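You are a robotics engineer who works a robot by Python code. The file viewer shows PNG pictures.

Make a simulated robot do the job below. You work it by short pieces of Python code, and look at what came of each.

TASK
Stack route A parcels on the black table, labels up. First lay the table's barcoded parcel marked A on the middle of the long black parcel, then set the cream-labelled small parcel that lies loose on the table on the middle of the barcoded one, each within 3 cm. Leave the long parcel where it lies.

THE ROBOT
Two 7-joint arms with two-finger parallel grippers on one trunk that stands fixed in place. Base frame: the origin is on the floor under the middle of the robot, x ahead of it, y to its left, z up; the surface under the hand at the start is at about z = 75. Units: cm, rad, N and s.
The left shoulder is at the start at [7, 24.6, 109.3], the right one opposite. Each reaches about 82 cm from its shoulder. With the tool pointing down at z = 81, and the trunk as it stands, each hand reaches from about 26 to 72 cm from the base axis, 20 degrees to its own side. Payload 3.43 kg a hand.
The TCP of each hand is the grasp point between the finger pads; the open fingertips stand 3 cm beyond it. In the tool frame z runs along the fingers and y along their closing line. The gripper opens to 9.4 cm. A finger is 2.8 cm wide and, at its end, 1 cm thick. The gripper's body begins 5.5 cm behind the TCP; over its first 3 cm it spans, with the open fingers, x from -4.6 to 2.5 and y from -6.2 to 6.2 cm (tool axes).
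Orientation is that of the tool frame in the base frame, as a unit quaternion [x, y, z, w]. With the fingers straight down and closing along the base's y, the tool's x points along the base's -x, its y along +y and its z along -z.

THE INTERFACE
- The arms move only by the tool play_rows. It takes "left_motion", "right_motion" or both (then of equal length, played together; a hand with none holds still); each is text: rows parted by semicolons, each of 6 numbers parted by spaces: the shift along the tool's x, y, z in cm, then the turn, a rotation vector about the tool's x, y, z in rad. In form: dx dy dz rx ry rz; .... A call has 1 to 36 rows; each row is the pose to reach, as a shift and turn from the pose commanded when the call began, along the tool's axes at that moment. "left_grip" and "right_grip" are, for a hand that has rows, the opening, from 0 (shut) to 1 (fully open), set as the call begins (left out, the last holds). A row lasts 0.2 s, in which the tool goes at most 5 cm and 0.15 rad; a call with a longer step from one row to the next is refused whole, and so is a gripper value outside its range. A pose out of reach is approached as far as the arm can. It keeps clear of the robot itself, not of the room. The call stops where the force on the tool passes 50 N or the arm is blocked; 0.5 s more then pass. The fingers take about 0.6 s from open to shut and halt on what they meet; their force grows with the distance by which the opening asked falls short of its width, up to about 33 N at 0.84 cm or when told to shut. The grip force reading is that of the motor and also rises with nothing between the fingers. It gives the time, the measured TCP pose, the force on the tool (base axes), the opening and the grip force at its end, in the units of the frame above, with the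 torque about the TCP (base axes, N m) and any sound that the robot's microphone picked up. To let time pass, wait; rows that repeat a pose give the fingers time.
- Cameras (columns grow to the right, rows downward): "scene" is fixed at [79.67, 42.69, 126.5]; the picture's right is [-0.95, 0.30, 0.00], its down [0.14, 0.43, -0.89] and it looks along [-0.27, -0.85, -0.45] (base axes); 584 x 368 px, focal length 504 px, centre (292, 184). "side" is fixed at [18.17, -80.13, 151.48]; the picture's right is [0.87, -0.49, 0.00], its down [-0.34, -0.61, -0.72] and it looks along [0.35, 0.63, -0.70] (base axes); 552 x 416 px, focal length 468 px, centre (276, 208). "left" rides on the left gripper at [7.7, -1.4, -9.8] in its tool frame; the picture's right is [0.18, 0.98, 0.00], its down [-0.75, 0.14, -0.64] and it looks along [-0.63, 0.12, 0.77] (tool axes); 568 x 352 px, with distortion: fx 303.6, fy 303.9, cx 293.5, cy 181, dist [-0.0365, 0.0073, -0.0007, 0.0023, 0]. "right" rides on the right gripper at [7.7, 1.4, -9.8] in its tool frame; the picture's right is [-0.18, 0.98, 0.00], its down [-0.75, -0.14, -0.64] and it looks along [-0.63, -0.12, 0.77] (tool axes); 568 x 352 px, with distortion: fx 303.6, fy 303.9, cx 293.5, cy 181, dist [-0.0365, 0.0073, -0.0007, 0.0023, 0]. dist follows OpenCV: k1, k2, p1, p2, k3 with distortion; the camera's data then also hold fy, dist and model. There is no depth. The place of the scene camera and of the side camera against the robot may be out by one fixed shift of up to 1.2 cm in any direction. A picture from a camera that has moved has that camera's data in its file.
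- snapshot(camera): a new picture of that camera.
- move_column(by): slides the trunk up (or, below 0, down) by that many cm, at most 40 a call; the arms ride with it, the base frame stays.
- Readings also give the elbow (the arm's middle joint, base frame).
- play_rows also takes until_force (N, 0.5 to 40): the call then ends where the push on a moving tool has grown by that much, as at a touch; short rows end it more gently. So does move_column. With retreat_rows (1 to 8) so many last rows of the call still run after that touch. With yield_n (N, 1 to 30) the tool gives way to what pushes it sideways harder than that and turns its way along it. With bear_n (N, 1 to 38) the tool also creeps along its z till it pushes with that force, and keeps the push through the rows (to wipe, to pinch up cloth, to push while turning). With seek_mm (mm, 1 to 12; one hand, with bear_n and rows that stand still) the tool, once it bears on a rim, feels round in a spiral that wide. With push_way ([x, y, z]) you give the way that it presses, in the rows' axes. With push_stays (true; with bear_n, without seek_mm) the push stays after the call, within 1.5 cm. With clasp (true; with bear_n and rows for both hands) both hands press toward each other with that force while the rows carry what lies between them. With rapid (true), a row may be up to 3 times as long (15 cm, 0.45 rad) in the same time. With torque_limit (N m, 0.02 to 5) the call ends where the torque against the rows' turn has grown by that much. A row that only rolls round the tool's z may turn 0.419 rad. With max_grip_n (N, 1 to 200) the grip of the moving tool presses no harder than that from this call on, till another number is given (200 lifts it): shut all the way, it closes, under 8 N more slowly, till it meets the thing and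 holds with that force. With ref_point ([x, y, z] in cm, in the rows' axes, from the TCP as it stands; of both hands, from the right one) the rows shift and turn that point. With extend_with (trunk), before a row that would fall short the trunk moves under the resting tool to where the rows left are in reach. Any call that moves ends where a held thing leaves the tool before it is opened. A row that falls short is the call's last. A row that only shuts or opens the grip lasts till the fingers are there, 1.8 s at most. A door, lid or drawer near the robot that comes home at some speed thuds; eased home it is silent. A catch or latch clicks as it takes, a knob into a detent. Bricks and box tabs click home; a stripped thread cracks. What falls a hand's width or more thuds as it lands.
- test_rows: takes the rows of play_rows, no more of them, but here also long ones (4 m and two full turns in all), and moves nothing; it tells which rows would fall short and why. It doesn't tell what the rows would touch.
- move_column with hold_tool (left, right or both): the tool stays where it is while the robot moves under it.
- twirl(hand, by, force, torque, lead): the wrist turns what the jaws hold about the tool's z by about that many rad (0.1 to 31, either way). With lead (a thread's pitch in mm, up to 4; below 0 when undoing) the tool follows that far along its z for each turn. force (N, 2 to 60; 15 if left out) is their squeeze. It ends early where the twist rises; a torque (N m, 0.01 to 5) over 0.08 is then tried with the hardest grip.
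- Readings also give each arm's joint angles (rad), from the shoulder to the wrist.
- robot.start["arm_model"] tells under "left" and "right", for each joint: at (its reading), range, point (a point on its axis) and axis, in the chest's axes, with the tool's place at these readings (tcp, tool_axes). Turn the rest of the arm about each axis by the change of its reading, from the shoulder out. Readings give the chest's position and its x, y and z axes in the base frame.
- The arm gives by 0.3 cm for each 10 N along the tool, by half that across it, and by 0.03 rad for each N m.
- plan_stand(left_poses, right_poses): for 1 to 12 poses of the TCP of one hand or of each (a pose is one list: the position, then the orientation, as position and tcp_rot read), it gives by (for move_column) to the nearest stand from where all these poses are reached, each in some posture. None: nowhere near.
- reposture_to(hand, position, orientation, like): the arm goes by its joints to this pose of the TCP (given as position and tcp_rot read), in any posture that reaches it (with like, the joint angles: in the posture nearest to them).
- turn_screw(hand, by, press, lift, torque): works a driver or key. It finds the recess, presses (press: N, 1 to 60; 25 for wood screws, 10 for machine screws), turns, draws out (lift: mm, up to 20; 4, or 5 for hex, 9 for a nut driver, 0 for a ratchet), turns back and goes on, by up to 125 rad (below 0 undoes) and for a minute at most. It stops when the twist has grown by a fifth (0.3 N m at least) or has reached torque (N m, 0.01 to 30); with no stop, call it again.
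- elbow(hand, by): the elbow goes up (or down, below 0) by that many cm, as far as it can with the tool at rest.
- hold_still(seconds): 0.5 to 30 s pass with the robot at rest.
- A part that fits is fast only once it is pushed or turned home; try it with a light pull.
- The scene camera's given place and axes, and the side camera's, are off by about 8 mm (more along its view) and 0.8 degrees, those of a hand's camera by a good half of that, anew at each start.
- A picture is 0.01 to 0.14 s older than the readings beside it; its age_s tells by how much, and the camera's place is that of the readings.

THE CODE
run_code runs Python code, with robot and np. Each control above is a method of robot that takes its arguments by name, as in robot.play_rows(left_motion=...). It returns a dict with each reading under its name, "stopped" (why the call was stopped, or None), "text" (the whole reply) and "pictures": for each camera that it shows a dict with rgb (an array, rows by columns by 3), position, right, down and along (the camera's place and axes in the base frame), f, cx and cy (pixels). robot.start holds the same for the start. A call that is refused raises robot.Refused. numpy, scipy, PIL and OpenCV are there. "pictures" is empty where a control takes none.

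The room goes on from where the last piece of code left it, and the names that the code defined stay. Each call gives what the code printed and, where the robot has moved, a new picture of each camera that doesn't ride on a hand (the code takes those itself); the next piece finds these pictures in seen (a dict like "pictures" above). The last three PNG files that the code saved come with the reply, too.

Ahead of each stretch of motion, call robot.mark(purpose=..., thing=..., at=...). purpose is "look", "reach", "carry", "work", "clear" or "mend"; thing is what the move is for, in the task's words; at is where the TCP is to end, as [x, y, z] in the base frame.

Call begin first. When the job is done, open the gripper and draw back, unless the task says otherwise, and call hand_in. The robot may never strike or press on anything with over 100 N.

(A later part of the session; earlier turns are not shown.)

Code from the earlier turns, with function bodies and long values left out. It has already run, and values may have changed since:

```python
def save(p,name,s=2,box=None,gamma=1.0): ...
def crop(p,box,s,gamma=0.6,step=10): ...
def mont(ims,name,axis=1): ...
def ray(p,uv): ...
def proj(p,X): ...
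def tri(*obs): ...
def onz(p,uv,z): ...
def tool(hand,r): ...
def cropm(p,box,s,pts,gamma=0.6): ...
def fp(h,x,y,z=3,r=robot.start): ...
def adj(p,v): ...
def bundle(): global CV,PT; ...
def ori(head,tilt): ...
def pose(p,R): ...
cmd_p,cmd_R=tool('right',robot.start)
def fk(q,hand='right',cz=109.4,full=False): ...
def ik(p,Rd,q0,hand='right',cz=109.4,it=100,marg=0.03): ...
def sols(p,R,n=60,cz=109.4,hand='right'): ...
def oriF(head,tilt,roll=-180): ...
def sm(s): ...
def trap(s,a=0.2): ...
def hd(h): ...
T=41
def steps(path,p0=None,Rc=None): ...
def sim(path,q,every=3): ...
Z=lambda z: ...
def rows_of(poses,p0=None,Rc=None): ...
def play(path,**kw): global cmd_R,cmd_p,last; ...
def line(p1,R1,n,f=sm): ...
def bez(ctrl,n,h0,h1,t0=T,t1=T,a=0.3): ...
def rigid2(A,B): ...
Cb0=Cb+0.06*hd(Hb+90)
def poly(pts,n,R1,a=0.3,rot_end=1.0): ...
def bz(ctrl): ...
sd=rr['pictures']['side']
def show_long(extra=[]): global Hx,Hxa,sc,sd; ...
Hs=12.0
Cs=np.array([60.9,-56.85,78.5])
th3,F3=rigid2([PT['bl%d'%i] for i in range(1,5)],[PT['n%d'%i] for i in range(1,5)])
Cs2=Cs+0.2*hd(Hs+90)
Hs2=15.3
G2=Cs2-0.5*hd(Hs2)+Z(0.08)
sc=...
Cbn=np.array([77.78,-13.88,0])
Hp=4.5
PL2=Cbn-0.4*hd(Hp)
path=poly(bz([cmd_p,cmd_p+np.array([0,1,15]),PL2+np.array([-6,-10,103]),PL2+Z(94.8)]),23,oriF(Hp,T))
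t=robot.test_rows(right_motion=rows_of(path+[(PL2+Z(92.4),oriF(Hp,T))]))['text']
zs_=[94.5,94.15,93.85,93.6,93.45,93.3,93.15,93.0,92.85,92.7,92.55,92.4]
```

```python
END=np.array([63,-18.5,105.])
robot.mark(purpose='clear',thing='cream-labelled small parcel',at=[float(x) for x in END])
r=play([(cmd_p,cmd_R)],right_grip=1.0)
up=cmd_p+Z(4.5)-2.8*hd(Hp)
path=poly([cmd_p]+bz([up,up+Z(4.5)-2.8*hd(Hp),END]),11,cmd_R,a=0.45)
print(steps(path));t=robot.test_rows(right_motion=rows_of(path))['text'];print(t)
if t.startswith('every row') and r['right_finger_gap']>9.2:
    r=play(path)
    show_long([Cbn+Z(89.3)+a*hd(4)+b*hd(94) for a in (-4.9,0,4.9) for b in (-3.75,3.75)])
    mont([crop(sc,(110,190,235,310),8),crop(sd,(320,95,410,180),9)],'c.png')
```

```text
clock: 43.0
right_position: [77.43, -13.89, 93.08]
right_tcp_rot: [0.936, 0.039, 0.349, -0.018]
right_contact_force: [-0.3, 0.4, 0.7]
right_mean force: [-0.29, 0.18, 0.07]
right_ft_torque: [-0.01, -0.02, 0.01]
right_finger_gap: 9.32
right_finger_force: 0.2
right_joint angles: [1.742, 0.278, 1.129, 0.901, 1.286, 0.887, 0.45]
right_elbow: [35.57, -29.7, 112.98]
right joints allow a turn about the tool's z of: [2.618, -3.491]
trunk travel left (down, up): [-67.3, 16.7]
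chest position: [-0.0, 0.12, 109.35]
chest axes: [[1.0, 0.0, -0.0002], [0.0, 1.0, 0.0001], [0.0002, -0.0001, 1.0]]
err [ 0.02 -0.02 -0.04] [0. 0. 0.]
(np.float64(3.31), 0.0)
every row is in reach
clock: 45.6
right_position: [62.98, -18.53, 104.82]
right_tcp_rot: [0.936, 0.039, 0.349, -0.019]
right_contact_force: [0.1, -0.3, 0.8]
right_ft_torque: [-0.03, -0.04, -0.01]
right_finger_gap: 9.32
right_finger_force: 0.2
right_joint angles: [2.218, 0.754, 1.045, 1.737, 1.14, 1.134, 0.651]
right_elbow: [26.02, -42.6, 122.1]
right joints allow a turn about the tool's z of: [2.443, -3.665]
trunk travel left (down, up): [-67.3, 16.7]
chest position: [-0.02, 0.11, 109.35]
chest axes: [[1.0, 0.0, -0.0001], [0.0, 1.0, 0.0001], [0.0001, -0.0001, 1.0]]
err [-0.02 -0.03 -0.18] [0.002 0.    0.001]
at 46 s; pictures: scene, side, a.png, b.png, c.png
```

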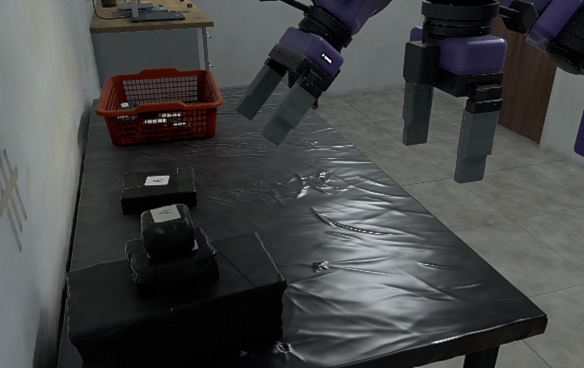

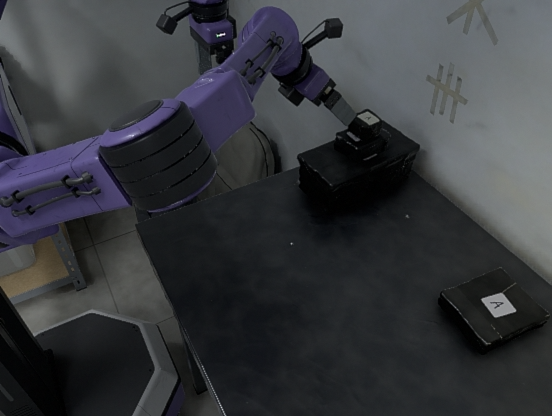

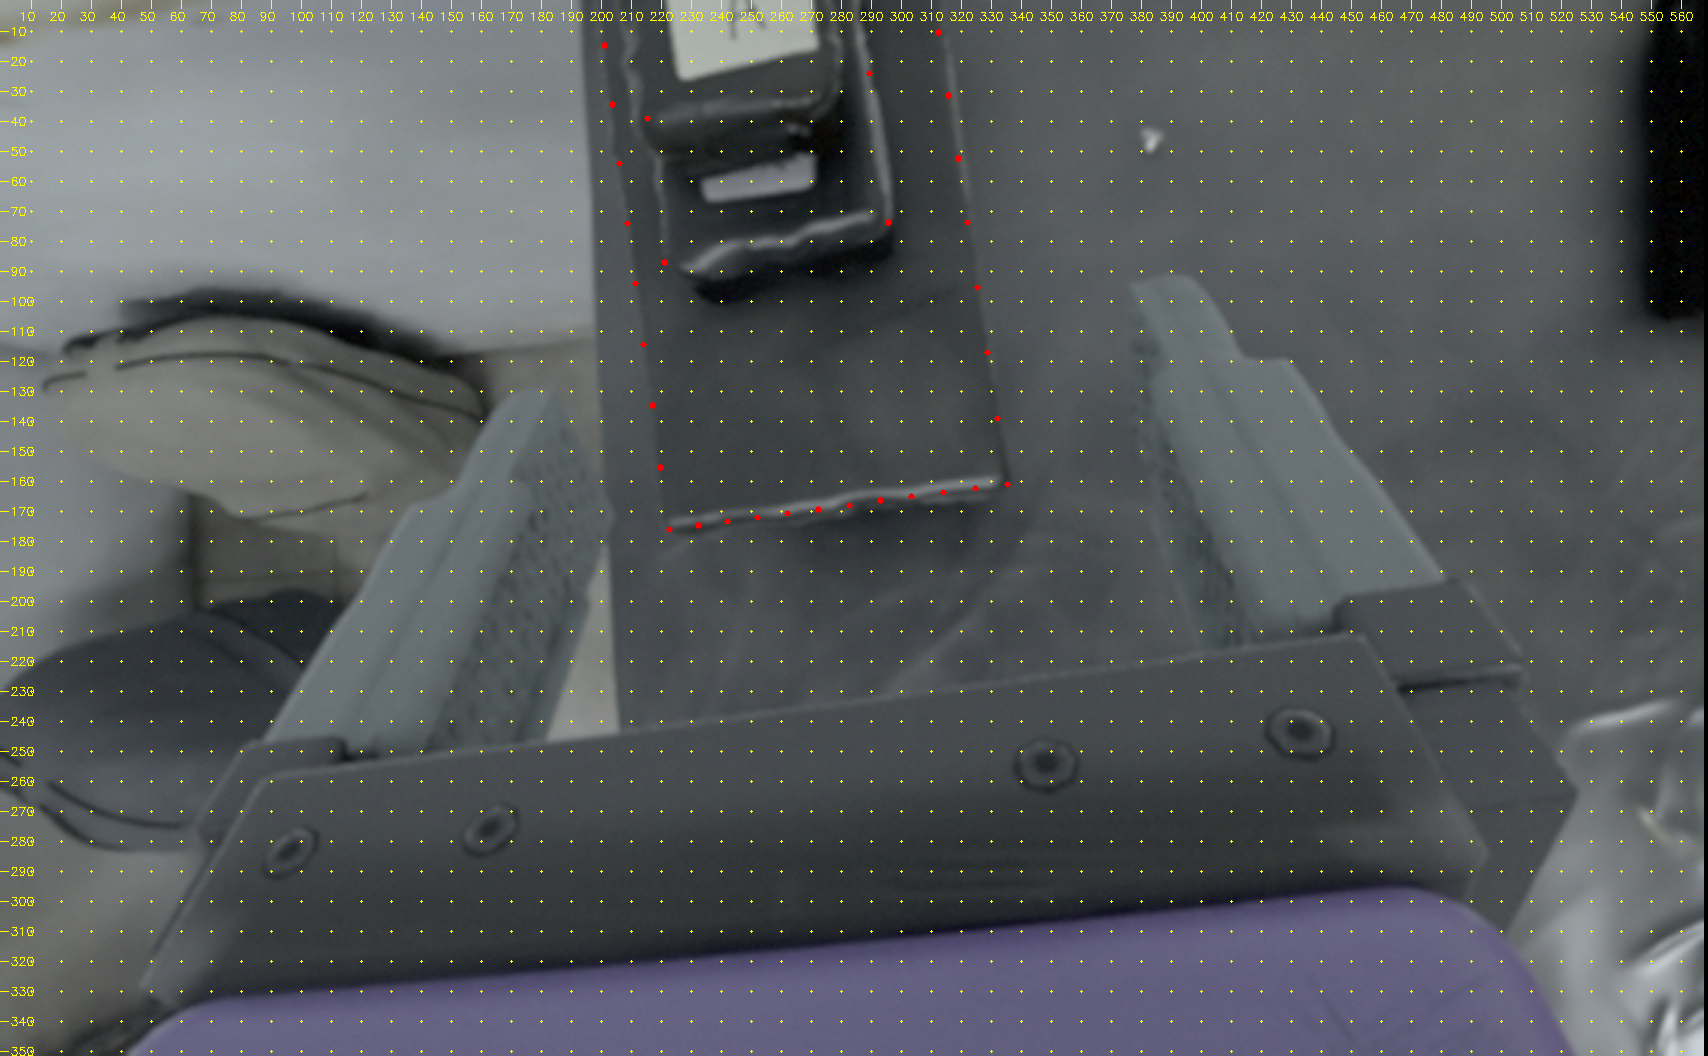

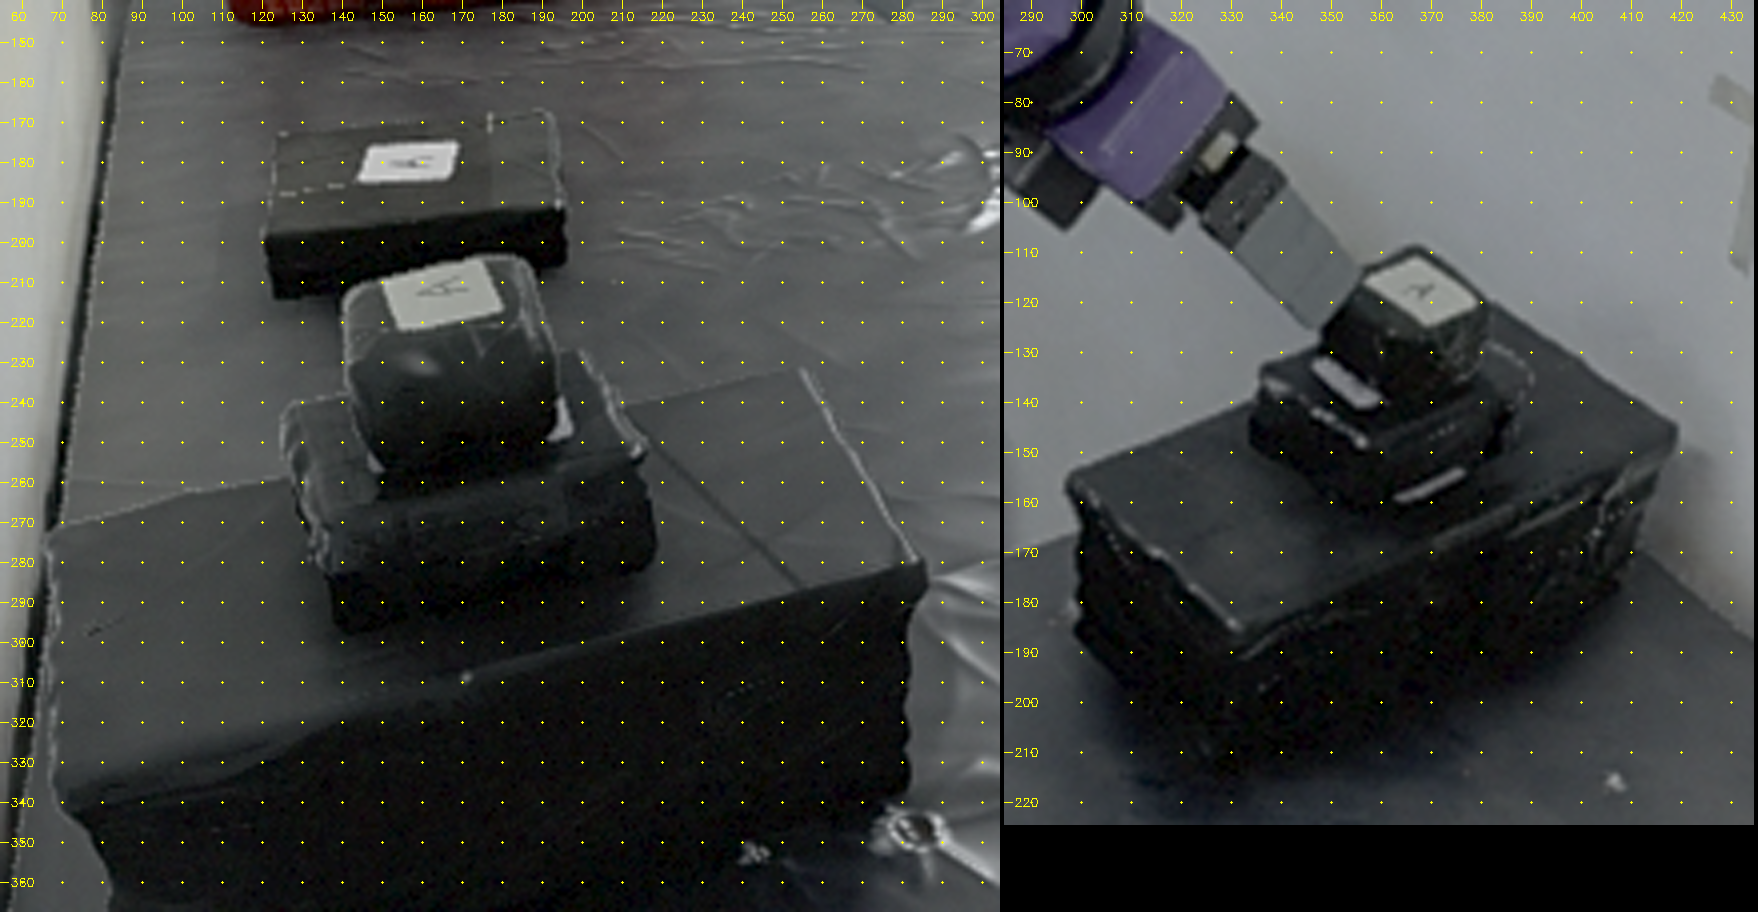

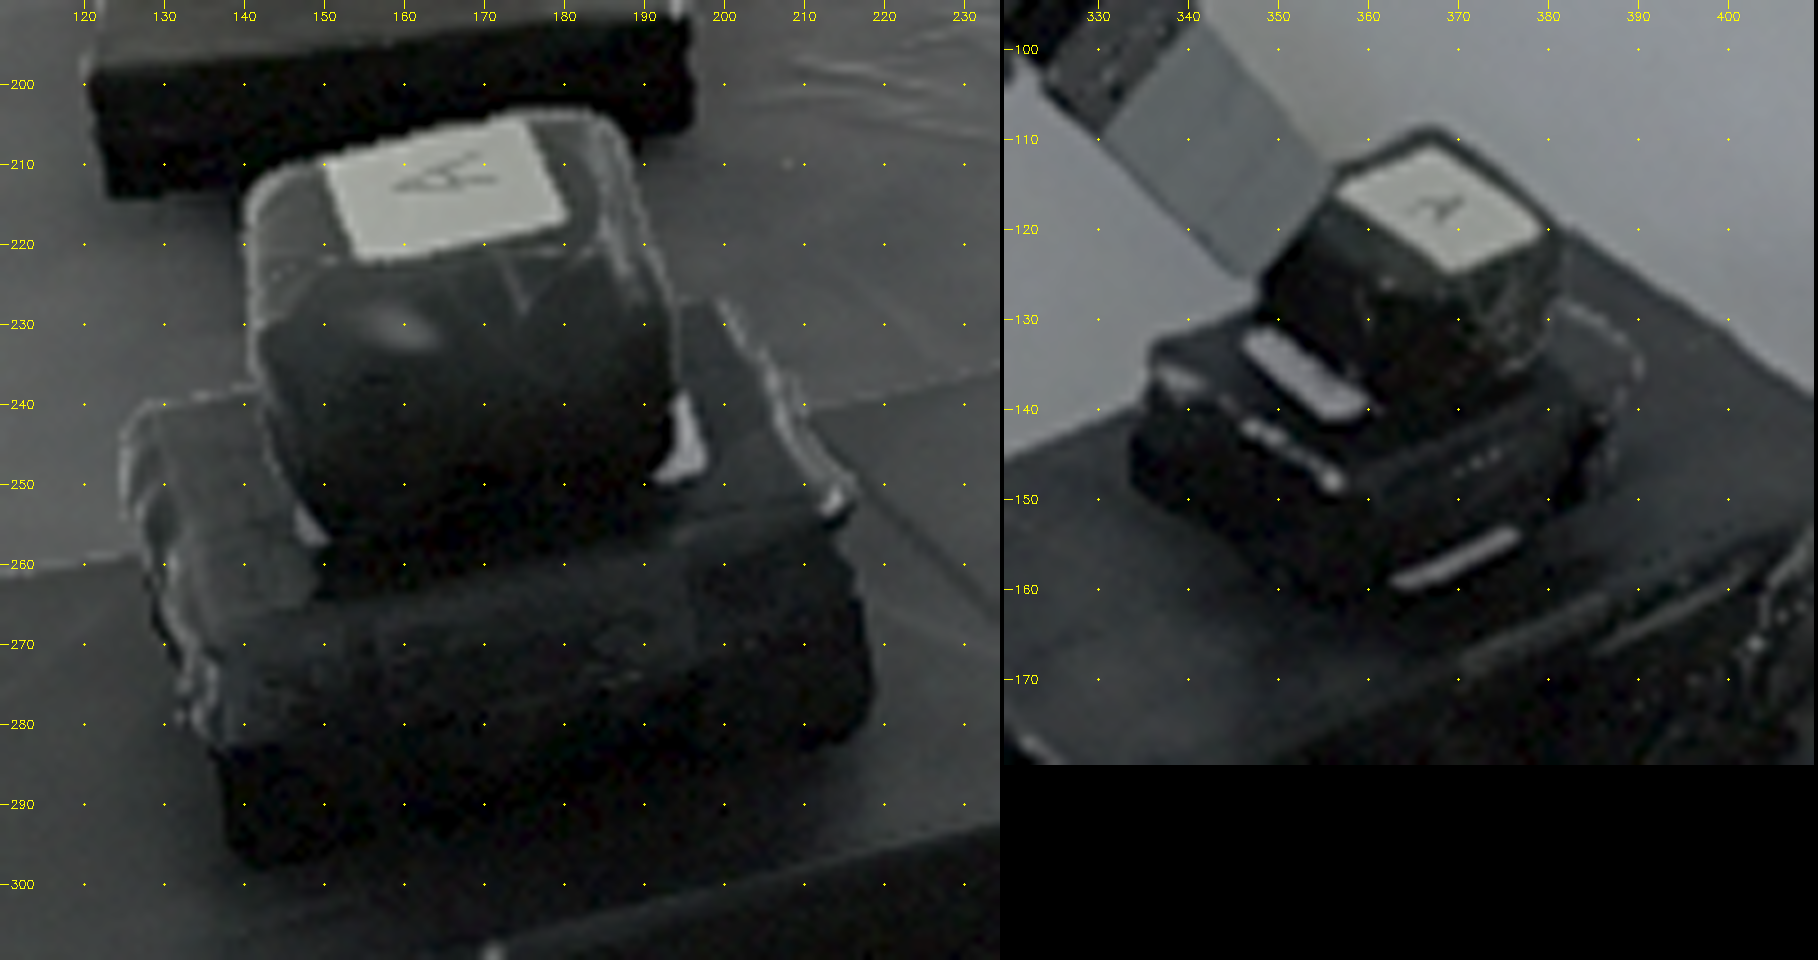

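```python
Sa,Da=adj(sc,CV['scene']),adj(sd,CV['side'])
Q=[tri((Sa,a),(Da,b)) for a,b in [((154,223),(367.3,110)),((181,217.3),(356,116)),((175.3,204),(369.3,125.3)),((149.7,209),(380.3,119.7))]]
print(Q)
th4,F4=rigid2([PT['sl%db'%i] for i in range(1,5)],[q[0] for q in Q])
cs,cb,cl=F4(Cs2),F3(Cb0),np.mean([PT['lc%d'%i] for i in range(1,5)],axis=0)[:2]
print('small',cs,'barcoded',cb,'long',cl,'offsets',np.linalg.norm(cb-cl),np.linalg.norm(cs-cb))
```

```text
[(array([ 79.3 , -12.36,  94.07]), [0.05, 0.05]), (array([ 75.97, -12.89,  93.91]), [0.04, 0.04]), (array([ 76.35, -16.99,  93.76]), [0.07, 0.07]), (array([ 79.61, -16.53,  93.85]), [0.09, 0.09])]
small [ 77.83498185 -13.93965614] barcoded [ 77.87864024 -13.93845743] long [ 77.63823183 -13.74090993] offsets 0.31116108009094867 0.04367484057376837
at 46 s; pictures: none, as the robot has not moved
```

Request:
hand_in()

```text
Handed in.
```

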